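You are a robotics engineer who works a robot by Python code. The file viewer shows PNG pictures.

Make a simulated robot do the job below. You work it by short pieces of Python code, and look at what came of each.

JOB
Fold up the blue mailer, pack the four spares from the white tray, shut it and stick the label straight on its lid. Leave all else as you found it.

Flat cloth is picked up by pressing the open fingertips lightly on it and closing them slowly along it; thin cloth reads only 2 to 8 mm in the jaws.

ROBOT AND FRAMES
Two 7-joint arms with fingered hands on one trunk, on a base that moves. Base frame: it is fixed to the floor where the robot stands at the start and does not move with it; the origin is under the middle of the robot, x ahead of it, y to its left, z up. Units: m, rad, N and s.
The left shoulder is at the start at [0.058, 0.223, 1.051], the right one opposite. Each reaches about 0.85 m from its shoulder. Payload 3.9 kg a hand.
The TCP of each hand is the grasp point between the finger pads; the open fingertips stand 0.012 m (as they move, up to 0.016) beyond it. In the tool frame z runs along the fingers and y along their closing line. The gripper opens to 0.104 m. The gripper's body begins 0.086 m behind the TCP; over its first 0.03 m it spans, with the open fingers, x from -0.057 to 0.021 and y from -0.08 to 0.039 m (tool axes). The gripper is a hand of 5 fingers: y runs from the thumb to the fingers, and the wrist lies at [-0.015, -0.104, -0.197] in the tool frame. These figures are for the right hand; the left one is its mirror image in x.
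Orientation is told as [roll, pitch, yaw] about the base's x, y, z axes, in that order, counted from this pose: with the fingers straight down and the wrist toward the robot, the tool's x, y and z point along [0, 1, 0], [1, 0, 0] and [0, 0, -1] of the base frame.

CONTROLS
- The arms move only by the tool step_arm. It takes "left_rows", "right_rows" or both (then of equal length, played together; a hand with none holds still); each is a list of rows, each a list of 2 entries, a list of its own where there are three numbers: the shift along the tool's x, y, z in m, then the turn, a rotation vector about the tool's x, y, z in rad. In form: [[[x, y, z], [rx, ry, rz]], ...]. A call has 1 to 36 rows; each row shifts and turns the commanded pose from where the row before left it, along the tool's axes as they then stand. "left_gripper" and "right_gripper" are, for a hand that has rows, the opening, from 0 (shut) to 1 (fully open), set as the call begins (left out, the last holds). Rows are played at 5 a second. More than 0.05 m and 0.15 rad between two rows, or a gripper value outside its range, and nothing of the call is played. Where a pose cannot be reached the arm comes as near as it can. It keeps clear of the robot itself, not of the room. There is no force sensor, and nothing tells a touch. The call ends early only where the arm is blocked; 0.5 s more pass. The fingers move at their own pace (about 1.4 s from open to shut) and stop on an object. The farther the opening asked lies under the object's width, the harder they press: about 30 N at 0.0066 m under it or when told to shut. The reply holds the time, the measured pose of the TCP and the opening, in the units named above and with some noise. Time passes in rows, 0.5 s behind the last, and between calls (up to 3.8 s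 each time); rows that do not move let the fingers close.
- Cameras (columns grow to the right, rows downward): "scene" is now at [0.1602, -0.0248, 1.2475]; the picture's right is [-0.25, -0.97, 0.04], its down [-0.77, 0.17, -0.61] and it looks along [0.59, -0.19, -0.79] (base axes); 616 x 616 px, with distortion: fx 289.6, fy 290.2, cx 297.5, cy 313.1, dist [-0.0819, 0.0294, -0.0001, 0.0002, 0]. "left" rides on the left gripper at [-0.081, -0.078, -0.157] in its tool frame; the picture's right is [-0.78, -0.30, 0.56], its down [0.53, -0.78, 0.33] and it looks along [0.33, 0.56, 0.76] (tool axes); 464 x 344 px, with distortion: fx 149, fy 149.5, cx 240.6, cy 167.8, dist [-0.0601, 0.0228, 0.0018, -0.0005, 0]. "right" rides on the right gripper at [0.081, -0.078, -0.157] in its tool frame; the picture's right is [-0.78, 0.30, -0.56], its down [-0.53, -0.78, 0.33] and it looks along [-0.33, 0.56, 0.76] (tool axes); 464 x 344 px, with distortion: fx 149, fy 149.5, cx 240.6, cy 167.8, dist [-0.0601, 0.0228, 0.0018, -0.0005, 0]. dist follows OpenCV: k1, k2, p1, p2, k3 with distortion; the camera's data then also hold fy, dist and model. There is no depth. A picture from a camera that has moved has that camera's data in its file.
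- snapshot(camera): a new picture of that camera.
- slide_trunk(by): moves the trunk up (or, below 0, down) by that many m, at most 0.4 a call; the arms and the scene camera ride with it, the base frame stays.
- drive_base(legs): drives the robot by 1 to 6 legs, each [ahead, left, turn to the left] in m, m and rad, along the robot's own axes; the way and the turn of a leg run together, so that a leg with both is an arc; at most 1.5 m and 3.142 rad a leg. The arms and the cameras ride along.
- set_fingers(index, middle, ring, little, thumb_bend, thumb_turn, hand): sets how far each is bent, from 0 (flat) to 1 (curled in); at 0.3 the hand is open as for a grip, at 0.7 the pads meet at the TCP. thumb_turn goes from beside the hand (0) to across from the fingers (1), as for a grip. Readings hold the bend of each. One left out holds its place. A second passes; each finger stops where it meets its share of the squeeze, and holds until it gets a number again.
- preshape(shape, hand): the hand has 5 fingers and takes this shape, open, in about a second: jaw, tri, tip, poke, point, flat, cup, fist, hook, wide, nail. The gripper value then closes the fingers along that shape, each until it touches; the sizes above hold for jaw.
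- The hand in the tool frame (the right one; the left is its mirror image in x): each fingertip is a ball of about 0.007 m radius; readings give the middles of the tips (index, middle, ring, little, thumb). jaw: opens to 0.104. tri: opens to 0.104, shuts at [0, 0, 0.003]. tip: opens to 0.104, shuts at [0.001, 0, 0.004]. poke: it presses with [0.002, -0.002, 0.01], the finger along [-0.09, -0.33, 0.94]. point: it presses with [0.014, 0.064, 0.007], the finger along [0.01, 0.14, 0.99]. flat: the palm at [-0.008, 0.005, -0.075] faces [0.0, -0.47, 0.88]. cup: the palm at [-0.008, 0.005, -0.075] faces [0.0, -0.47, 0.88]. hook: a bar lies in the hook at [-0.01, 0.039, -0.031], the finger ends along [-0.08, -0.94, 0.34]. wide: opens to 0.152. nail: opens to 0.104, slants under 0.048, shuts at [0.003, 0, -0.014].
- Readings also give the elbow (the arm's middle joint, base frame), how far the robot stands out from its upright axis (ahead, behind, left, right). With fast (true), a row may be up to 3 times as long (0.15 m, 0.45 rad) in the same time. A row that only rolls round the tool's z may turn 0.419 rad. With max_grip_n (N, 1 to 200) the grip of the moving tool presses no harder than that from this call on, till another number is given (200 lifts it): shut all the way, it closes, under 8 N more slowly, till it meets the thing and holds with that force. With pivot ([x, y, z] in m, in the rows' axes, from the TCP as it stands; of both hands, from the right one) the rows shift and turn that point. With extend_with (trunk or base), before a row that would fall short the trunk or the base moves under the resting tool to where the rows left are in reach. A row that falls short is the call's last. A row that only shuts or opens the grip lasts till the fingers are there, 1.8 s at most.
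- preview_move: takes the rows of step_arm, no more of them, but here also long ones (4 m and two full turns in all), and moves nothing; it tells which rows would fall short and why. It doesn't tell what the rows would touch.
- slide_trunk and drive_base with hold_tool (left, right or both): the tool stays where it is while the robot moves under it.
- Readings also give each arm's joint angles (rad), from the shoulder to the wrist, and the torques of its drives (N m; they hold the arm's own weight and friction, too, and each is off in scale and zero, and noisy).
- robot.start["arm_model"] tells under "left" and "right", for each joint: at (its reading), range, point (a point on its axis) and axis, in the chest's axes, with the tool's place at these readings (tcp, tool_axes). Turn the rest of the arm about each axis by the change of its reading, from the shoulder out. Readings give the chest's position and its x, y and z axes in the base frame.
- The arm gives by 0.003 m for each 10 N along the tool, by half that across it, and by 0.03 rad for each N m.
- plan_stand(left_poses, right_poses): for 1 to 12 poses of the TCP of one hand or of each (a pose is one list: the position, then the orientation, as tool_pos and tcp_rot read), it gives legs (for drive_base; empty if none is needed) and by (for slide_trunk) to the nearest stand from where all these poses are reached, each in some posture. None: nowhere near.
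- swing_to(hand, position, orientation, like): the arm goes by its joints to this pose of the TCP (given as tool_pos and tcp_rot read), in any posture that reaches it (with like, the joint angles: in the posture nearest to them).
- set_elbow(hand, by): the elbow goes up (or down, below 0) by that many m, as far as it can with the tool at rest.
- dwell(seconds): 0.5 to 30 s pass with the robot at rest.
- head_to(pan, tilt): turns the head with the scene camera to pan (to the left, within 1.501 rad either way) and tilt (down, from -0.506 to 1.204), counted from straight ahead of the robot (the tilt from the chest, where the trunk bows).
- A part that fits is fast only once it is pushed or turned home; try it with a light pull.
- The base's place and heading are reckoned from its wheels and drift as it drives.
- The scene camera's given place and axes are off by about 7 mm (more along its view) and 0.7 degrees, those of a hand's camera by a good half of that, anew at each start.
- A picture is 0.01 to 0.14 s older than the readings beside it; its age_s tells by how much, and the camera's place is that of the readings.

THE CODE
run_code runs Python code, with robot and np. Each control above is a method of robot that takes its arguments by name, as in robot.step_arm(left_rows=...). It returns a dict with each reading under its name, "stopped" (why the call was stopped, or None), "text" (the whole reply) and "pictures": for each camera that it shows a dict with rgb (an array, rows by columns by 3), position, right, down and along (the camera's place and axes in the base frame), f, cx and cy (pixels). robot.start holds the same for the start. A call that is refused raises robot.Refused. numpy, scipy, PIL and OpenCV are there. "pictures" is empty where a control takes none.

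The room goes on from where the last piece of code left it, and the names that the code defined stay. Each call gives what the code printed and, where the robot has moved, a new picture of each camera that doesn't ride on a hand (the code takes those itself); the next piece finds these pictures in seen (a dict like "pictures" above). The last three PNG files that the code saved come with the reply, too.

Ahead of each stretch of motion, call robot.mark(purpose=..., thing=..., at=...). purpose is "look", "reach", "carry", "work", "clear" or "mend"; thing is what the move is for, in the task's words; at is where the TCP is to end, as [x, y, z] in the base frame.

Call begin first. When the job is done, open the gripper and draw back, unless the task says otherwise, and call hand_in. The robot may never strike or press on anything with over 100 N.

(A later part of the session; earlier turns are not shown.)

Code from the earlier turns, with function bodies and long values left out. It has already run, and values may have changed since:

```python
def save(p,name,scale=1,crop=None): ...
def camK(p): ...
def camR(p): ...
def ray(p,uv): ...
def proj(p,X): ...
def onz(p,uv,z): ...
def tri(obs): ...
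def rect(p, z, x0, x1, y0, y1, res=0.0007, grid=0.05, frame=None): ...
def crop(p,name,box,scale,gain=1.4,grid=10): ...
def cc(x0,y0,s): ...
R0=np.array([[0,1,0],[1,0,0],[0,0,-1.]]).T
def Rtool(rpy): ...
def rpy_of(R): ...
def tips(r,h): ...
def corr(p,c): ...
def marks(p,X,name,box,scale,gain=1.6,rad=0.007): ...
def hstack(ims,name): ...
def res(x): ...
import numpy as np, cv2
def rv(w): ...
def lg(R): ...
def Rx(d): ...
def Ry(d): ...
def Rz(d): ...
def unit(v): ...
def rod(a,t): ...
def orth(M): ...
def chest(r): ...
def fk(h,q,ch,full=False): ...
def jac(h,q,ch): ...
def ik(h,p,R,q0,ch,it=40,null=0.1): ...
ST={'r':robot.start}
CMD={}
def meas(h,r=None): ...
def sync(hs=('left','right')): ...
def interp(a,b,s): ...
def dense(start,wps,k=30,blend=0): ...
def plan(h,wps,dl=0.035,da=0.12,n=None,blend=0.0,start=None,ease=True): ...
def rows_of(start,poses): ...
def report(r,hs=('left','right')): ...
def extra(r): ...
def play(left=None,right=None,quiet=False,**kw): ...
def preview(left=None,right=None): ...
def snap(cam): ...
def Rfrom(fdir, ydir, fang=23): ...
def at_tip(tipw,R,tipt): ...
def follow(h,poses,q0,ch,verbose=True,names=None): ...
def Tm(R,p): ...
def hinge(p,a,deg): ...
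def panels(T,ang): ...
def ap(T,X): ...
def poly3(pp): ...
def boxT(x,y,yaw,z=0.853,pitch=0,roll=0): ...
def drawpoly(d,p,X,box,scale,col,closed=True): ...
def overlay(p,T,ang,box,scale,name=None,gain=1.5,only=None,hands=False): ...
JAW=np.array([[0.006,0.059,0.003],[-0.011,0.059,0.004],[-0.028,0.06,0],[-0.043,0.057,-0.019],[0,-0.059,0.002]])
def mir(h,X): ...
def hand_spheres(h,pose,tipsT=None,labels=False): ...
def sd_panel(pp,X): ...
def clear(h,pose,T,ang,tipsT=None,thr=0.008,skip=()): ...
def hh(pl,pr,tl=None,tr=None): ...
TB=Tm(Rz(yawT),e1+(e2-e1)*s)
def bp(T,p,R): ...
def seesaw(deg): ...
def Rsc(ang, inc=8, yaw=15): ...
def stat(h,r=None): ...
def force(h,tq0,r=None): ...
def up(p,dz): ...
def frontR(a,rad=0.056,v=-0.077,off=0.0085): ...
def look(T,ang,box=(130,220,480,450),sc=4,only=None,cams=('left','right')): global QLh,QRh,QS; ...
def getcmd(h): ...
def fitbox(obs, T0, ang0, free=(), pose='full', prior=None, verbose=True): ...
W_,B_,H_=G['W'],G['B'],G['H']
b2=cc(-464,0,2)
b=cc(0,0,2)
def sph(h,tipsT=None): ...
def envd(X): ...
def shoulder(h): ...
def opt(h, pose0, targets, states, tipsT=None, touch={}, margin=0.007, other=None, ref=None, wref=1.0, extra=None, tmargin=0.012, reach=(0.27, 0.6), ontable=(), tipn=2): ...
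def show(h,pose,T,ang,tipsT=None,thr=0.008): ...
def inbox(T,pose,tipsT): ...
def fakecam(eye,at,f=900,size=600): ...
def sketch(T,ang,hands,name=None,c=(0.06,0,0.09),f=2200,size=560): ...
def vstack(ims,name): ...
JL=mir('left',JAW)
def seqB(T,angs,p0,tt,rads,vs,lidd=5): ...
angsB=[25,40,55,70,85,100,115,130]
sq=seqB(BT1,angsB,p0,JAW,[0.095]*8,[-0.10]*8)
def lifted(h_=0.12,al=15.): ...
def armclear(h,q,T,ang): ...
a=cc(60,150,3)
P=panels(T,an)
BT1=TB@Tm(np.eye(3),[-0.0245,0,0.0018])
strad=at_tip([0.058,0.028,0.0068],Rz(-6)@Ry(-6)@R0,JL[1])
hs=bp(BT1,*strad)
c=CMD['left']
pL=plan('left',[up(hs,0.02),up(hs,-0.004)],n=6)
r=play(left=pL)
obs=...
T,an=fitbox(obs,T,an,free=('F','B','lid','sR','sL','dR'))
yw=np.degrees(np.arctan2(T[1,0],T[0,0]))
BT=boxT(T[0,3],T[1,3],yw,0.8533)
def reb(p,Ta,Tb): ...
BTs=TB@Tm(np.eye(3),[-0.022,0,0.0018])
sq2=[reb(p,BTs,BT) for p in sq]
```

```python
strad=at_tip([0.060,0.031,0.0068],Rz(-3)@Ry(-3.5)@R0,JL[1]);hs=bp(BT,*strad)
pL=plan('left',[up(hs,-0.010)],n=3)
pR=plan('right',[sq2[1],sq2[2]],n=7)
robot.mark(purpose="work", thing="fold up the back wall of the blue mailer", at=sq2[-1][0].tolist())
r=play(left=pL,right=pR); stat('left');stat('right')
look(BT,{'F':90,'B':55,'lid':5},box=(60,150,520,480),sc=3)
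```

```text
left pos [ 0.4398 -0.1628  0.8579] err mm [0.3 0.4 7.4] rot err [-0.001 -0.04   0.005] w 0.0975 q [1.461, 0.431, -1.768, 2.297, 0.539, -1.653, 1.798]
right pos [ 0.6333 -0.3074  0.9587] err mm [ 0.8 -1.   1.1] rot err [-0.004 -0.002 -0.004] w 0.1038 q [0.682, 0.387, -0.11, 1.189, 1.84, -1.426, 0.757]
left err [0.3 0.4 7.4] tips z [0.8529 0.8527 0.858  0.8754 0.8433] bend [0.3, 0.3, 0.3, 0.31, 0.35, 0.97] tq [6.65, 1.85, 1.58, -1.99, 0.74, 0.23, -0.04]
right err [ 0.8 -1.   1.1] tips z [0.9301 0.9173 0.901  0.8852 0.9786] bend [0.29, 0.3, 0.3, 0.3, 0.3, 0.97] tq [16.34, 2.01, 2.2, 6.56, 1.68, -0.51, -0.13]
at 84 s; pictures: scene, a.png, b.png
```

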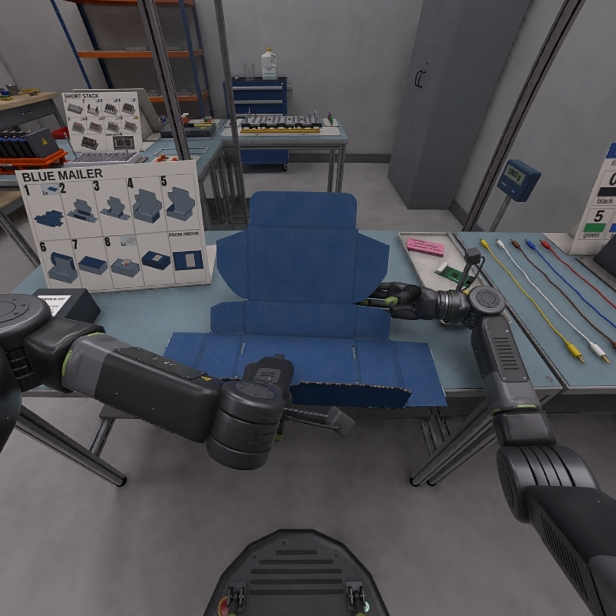

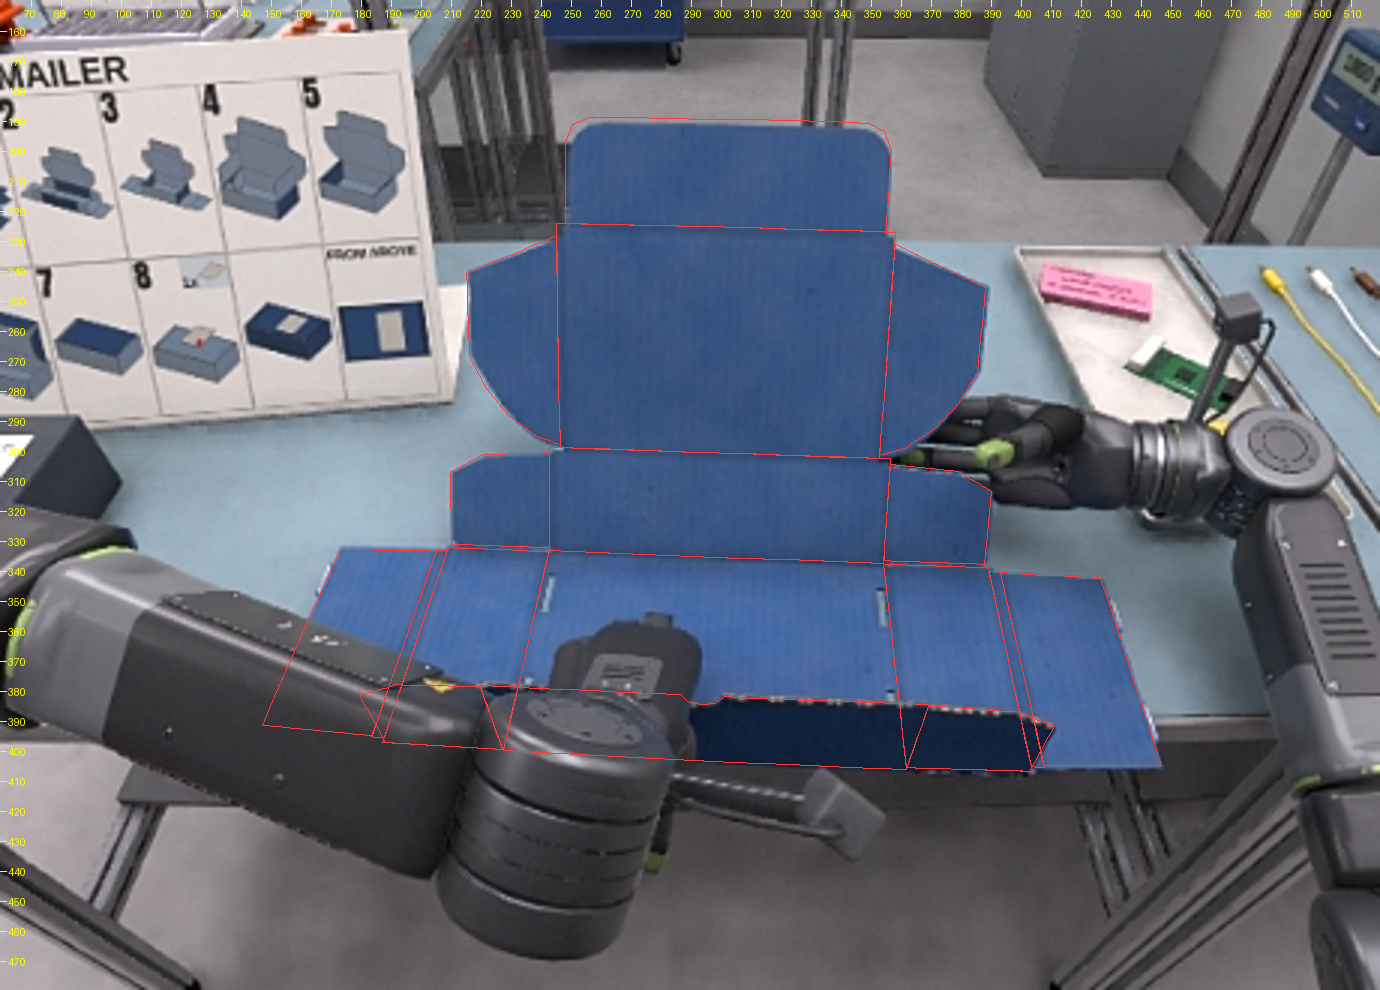

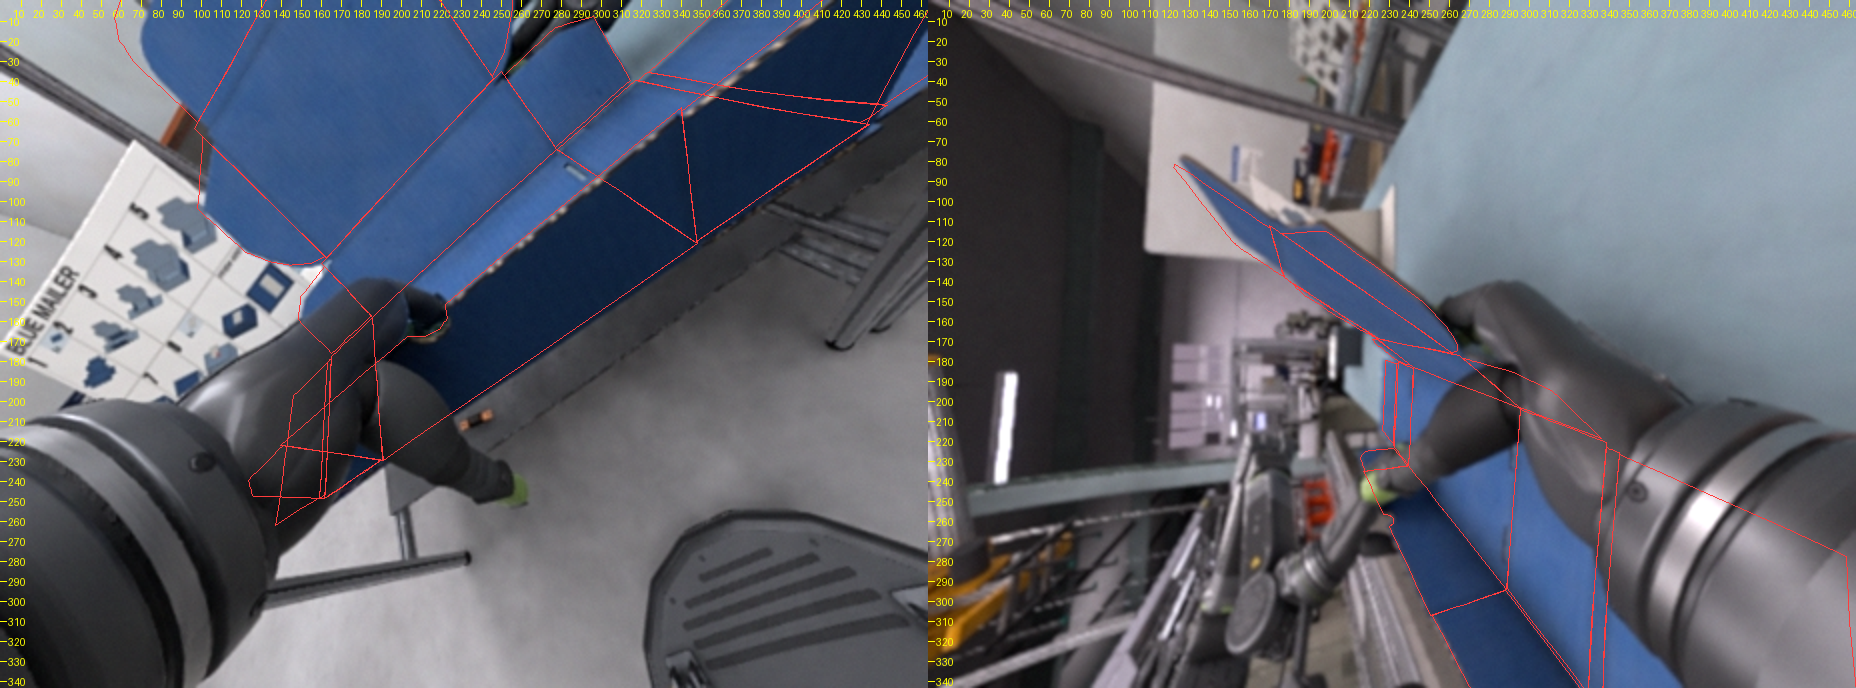

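```python
pR=plan('right',sq2[3:],n=12)
r=play(right=pR); stat('left');stat('right')
look(BT,{'F':90,'B':130,'lid':8},box=(60,150,560,520),sc=3)
```

```text
right pos [ 0.5269 -0.324   0.9281] err mm [1.2 0.9 0.9] rot err [ 0.002 -0.003 -0.   ] w 0.103 q [0.677, 0.398, -0.161, 1.21, 1.955, -1.792, -0.157]
left err [ 3.6 -0.1  7.1] tips z [0.8525 0.8528 0.8576 0.875  0.8432] bend [0.3, 0.3, 0.3, 0.31, 0.35, 0.97] tq [6.17, 1.44, 0.59, 1.39, 2.13, -0.07, -0.04]
right err [1.2 0.9 0.9] tips z [0.9372 0.9224 0.9103 0.8996 0.9073] bend [0.32, 0.3, 0.29, 0.3, 0.3, 0.97] tq [13.66, 4.11, 2.15, 4.52, 0.57, -0.56, -0.04]
at 89 s; pictures: scene, a.png, b.png
```

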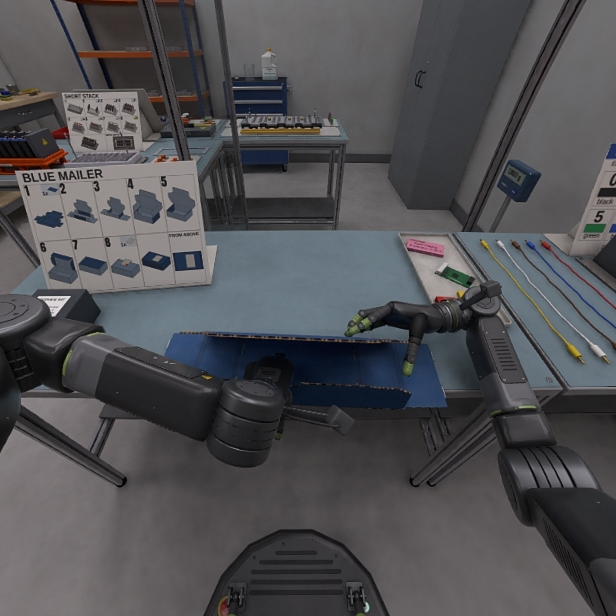

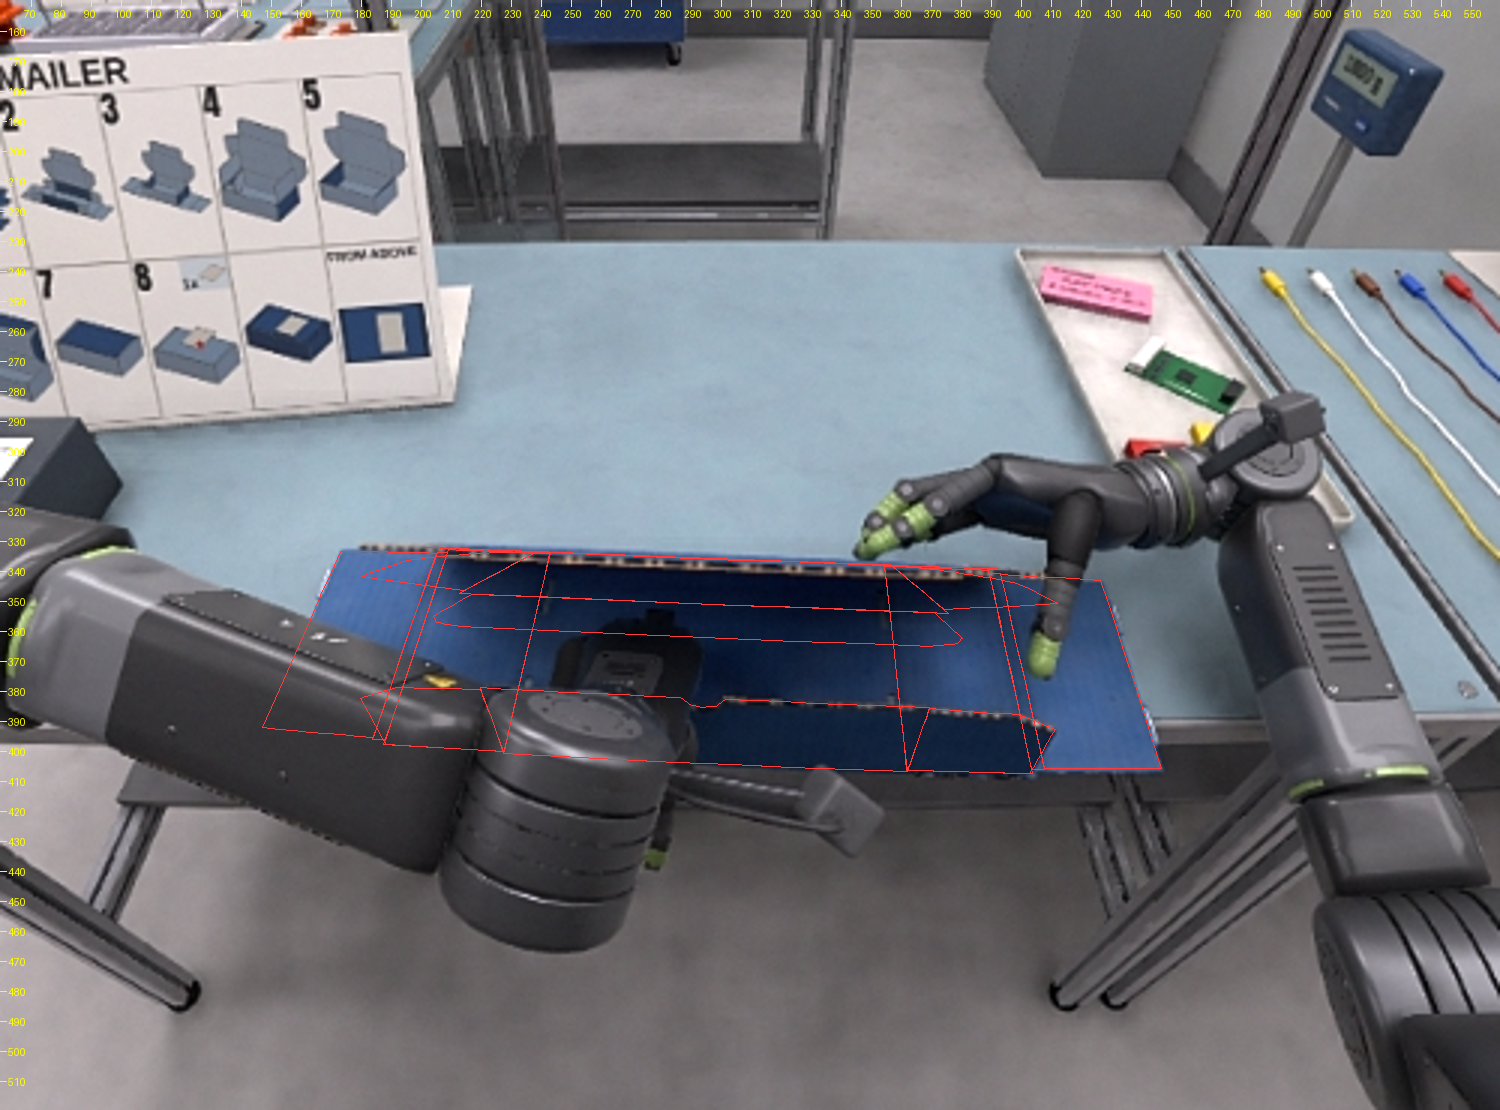

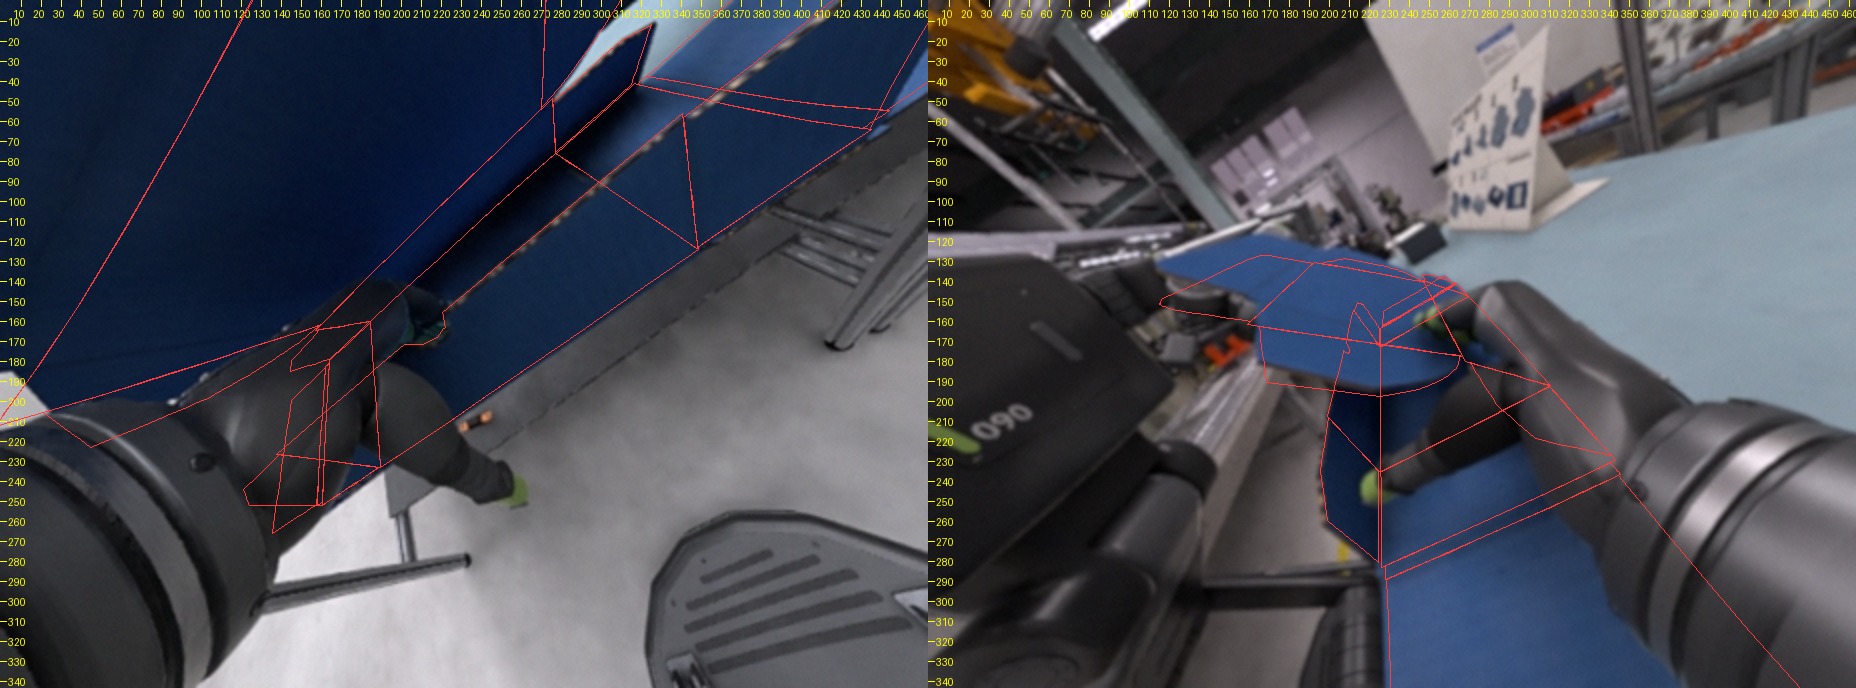

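```python
Mh=BT@hinge([B_,0,0],[0,-1,0],3.5)@np.linalg.inv(BT)
more=(ap(Mh,sq2[-1][0]+sq2[-1][1]@JAW[1])-sq2[-1][1]@JAW[1],sq2[-1][1])
back=(sq2[4][0]+BT[:3,:3]@[0.025,-0.03,0.0],sq2[4][1])
pR=[more,more]+plan('right',[sq2[6],sq2[5],back],n=9,start=more)
r=play(right=pR); stat('left');stat('right')
look(BT,{'F':90,'B':85,'lid':0},box=(60,150,560,520),sc=3)
```

```text
right pos [ 0.6113 -0.3368  0.9649] err mm [-1.7 -0.   0.7] rot err [0.002 0.    0.001] w 0.103 q [0.789, 0.407, -0.136, 0.99, 1.974, -1.644, 0.278]
left err [ 4.1 -0.   7.3] tips z [0.8527 0.8524 0.8579 0.8753 0.8433] bend [0.3, 0.3, 0.3, 0.31, 0.35, 0.97] tq [5.47, 0.61, 0.82, 1.28, 2.24, 0.17, -0.06]
right err [-1.7 -0.   0.7] tips z [0.9567 0.9407 0.9234 0.9077 0.9651] bend [0.31, 0.3, 0.3, 0.3, 0.3, 0.97] tq [16.12, 4.44, 3.01, 5.64, 1.12, 0.21, -0.04]
at 94 s; pictures: scene, a.png, b.png
```

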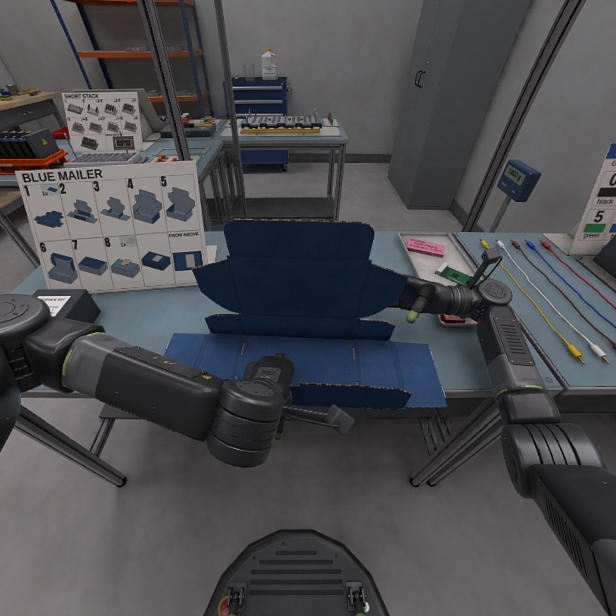

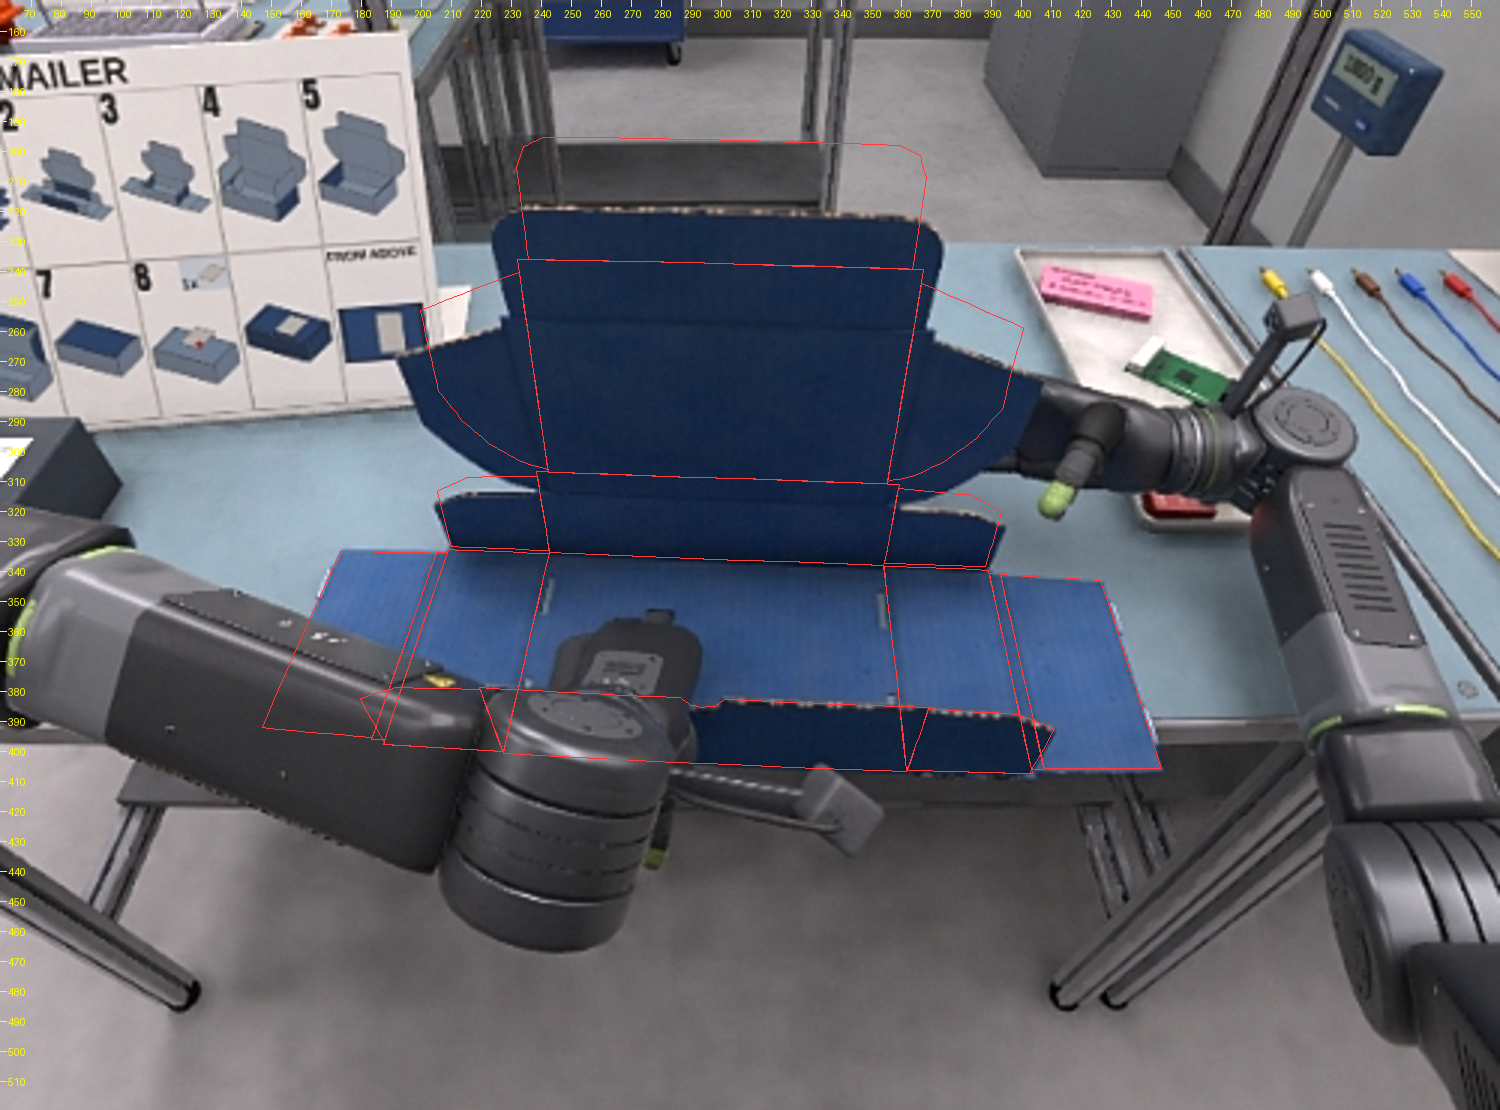

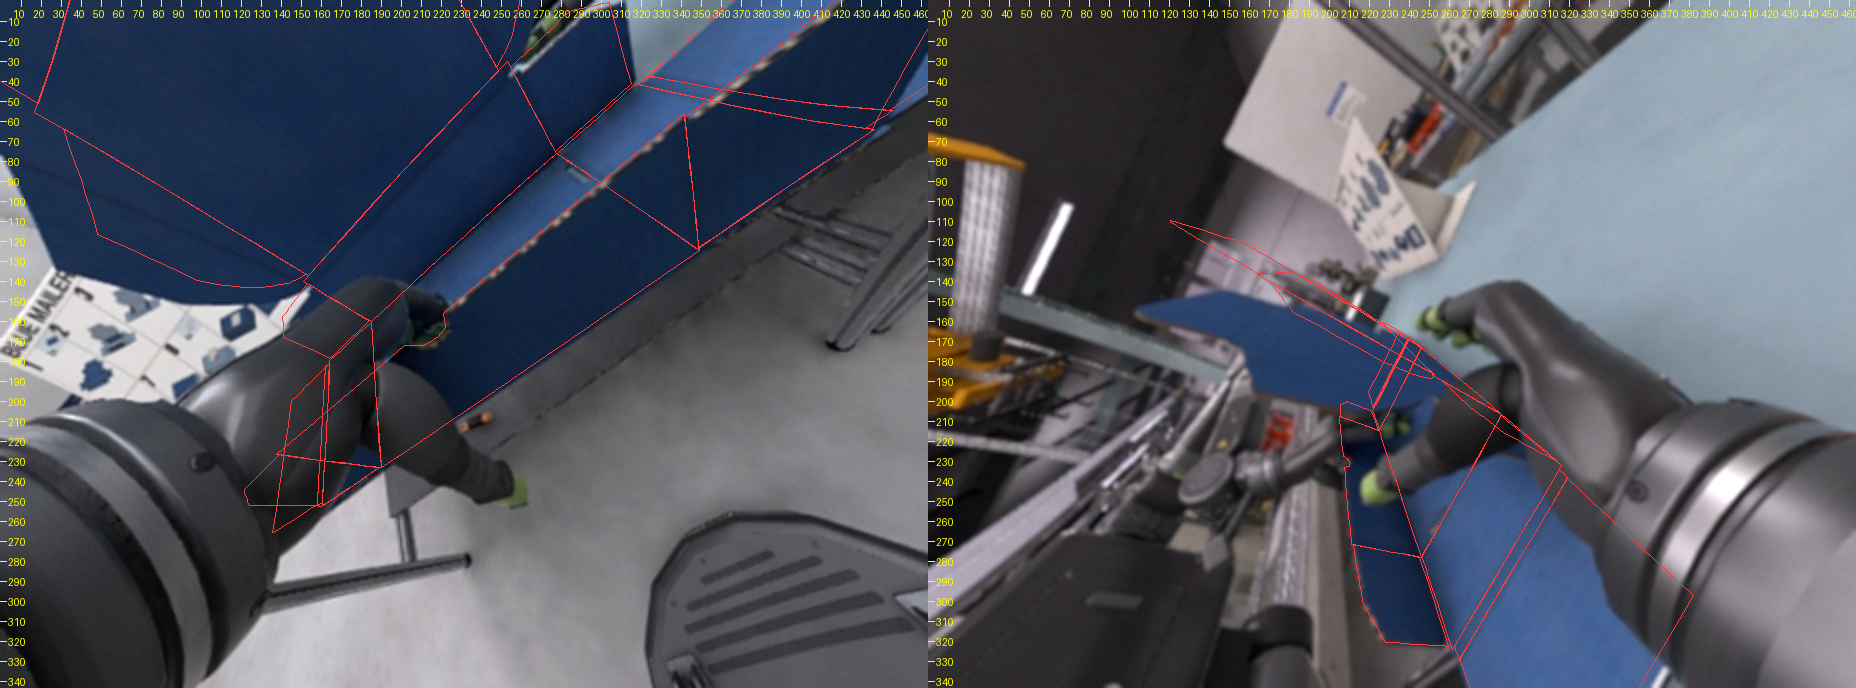

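```python
a=cc(60,150,3)
obs=[(QS,'iR',(0.007,-0.2775),a(1160,769)),(QS,'iR',(0.153,-0.2775),a(1103,582)),(QS,'iL',(0.153,0.2775),a(340,550)),(QS,'base',(0.121,-0.117),a(882,610)),(QS,'base',(0.121,0.117),a(548,595)),(QS,'dR',(0.356,-0.1765),a(1043,378)),(QS,'dL',(0.356,0.1765),a(395,355)),(QS,'eBR',(B_+0.055,-0.1945),a(1005,527)),(QS,'eBL',(B_+0.055,0.1945),a(434,505)),
(QS,'tuck',(0.39,-0.107),a(928,330)),(QS,'tuck',(0.39,0.107),a(510,317)),(QS,'eFR',(-0.055,-0.1945),a(1056,731)),(QS,'F',(-H_,-0.012),a(722,699)),(QS,'B',(0.236,-0.118),a(892,507)),(QS,'B',(0.236,0.118),a(535,492)),(QS,'tuck',((0.458,-0.09),(0.458,0.09)),a(720,212)),
(QLh,'B',(0.236,-0.118),b(511,75)),(QLh,'dL',(0.356,0.1765),b(55,268))]
BT,an=fitbox(obs,BT,{'F':90,'B':97,'lid':1},free=('F','B','lid','tuck','dR','eBR'),pose='plane')
print(np.linalg.inv(TB)@BT)
overlay(QS,BT,an,(60,150,520,480),3,'a.png')
```

```text
pos [ 0.4408 -0.1855  0.8533] rpy [0.  0.  4.5] {'F': np.float64(90.1), 'B': np.float64(99.0), 'lid': np.float64(-0.8), 'tuck': np.float64(1.9), 'dR': np.float64(-1.5), 'eBR': np.float64(-0.7)} res [ 0.3  0.5 -0.6 -0.1  0.3 -0.   0.1 -0.2 -0.7 -0.1 -1.1  0.2  0.7  1.3  0.  -0.  -0.6  0.  -1.4 -0.4 -0.7 -0.5 -0.7 -0.1  0.5  0.2  1.5 -0.4  0.5 -0.1 -0.
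  1.3 -2.9  0.4  0.7]
[[ 0.9984  0.0568  0.     -0.0234]
 [-0.0568  0.9984  0.      0.0007]
 [ 0.      0.      1.      0.0018]
 [ 0.      0.      0.      1.    ]]
at 94 s; pictures: a.png
```

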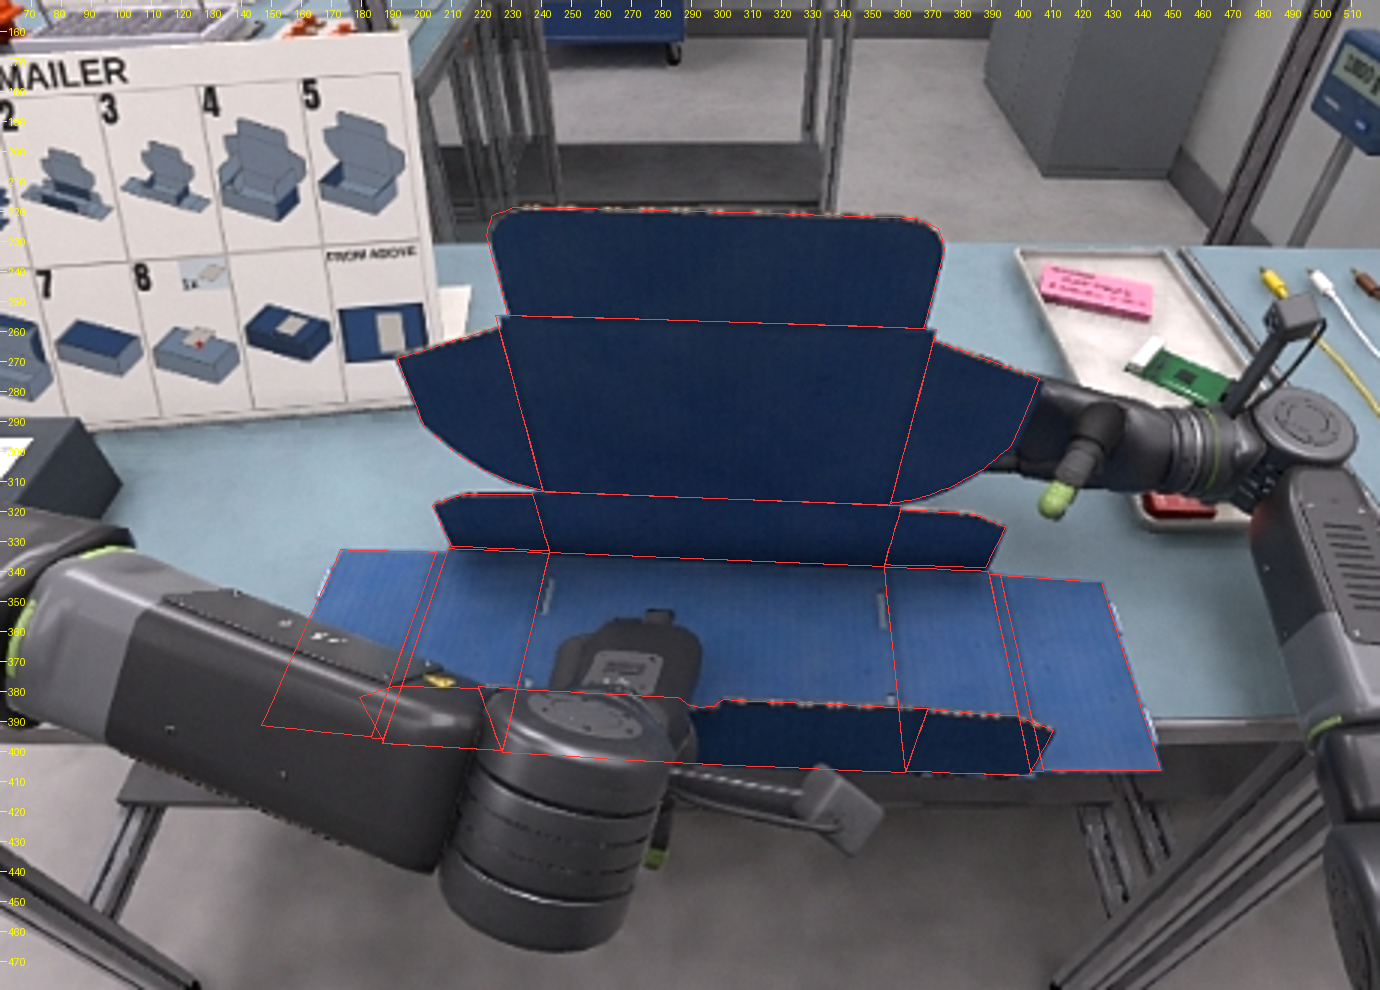

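```python
hsA=meas('left');tL=np.array(ST['r']['left_fingertips'])
def seq(h,T,p0,steps,tt,other=None,wref=8.0,margin=0.006,tmargin=0.008,verbose=True,**kw):
    # steps: (ang, panel, (u,v,w) of the tip's middle, tip index, touch[, ref])
    out=[];p=p0
    for st in steps:
        an_,k,uvw,ti,touch=st[:5];Tp=panels(T,an_)[k][0];tg=ap(Tp,uvw)
        ref=None
        if len(st)>5 and st[5] is not None: p=(p[0],T[:3,:3]@st[5]);ref=p
        p=(tg-p[1]@tt[ti],p[1])
        p,c=opt(h,p,[(tt[ti],tg,np.diag([0.4,0.4,2])@Tp[:3,:3].T)],[(T,an_)],tipsT=tt,touch=touch,margin=margin,tmargin=tmargin,other=other,wref=wref,ref=ref,**kw)
        if verbose: print({k_:v for k_,v in an_.items() if k_==k or k_ in('B','lid')},round(c,1),np.round(ap(np.linalg.inv(Tp),p[0]+tt@p[1].T)[ti],3),'rpy',np.degrees(rpy_of(T[:3,:3].T@p[1])).round(),show(h,p,T,an_,tt))
        out.append(p)
    return out
cR=CMD['right'];print(np.degrees(rpy_of(BT[:3,:3].T@cR[1])),inbox(BT,cR,JAW))
Rp=Rz(-32)@BT[:3,:3].T@cR[1]
tch={'lid':['t'],'dR':['t']}
st=[({'F':90,'B':99,'lid':0},'lid',(0.295,-0.122,0.012),4,tch,Rp),({'F':90,'B':85,'lid':-6},'lid',(0.295,-0.122,0.007),4,tch),({'F':90,'B':70,'lid':-12},'lid',(0.295,-0.122,0.007),4,tch),({'F':90,'B':54,'lid':-15},'lid',(0.295,-0.122,0.007),4,tch)]
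pb=seq('right',BT,cR,st,JAW,other=(hsA,tL))
pR=plan('right',[(pb[0][0]+BT[:3,:3]@[-0.008,-0.03,0],pb[0][1]),pb[0]],blend=0.01)
for p in pR: print(show('right',p,BT,an,thr=0.01),end='|')
vstack([sketch(BT,st[i][0],[('left',hsA,tL),('right',pb[i],None)],c=(0.12,-0.1,0.1),f=1700,size=500) for i in (0,3)],'a.png')
r=preview(right=pR+pb)
```

```text
[94.7954  6.7481 38.2304] [[ 0.2047 -0.1259  0.1102]
 [ 0.2016 -0.1252  0.0934]
 [ 0.2024 -0.1278  0.0762]
 [ 0.2095 -0.1448  0.0601]
 [ 0.1124 -0.1992  0.118 ]]
{'B': 99, 'lid': 0} 4.0 [ 0.295 -0.122  0.012] rpy [ 98.   9. -13.] lid:t 8 dR:t 5
{'B': 85, 'lid': -6} 0.9 [ 0.295 -0.122  0.007] rpy [ 96.  10. -22.] lid:t 4 dR:t 0
{'B': 70, 'lid': -12} 0.2 [ 0.295 -0.122  0.007] rpy [ 93.  10. -26.] lid:t 4 dR:t 0
{'B': 54, 'lid': -15} 0.2 [ 0.295 -0.122  0.007] rpy [ 90.  10. -30.] lid:t 4 dR:t 0
|||||||||lid:t 8 dR:t 6|every row is in reach
right fingertips at the last pose, as now bent (base frame): [[0.8, -0.335, 0.944], [0.8, -0.335, 0.927], [0.797, -0.338, 0.911], [0.784, -0.353, 0.895], [0.695, -0.288, 0.958]]
at 96 s; pictures: scene, a.png
```

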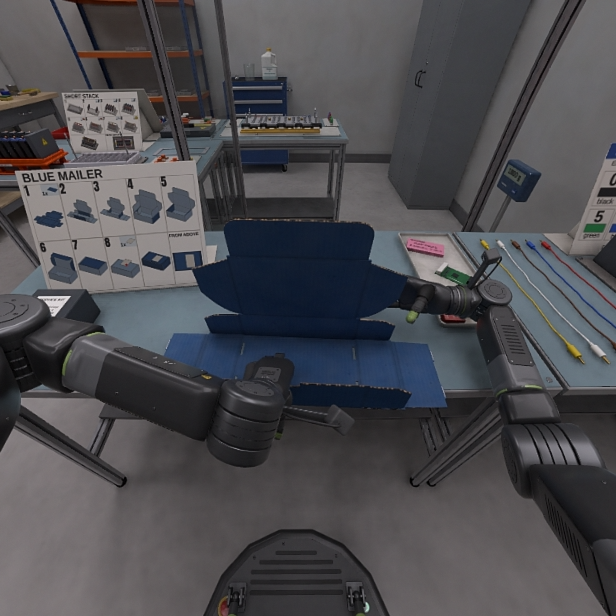

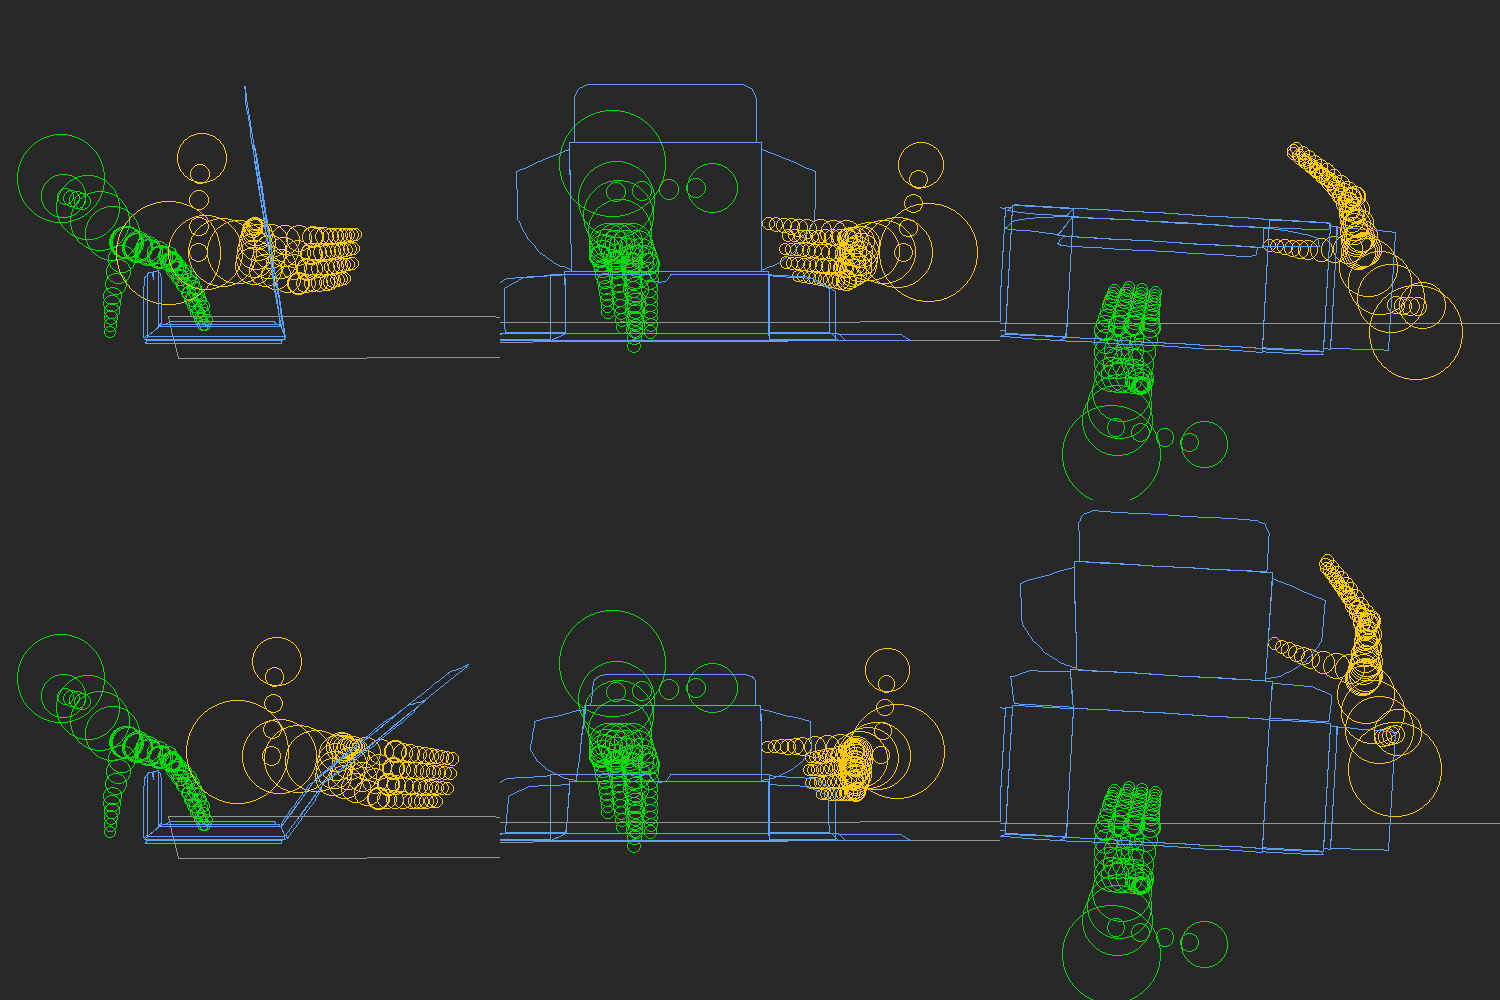

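```python
robot.mark(purpose="mend", thing="set the back wall of the blue mailer upright", at=pb[-1][0].tolist())
last=interp(pb[2],pb[3],0.9)
r=play(right=pR+plan('right',[pb[1],pb[2],last],start=pR[-1],n=7))
QSa=snap('scene');QLa=snap('left')
rel=(pb[0][0]+BT[:3,:3]@[-0.012,-0.02,0],pb[0][1])
r=play(right=plan('right',[pb[2],pb[1],rel],n=6))
QS=snap('scene');QLh=snap('left');QRh=snap('right')
hstack([overlay(QSa,BT,{'F':90,'B':56,'lid':-14},(160,170,470,430),3),overlay(QS,BT,{'F':90,'B':88},(160,170,470,430),3)],'a.png')
hstack([overlay(QLa,BT,{'F':90,'B':56,'lid':-14},(0,0,464,344),2),overlay(QLh,BT,{'F':90,'B':88},(0,0,464,344),2)],'b.png')
```

```text
right pos [ 0.7447 -0.3135  0.9489] err mm [ 0.4  0.5 -0.6] rot err [0.005 0.001 0.004] w 0.0936 q [0.475, 0.22, -0.066, 1.585, 0.801, -0.579, 1.203]
right pos [ 0.6246 -0.3264  0.9754] err mm [0.7 1.8 0.7] rot err [ 0.002  0.003 -0.001] w 0.103 q [0.215, 0.429, -0.033, 1.888, 1.365, -0.604, 0.997]
at 102 s; pictures: scene, a.png, b.png
```

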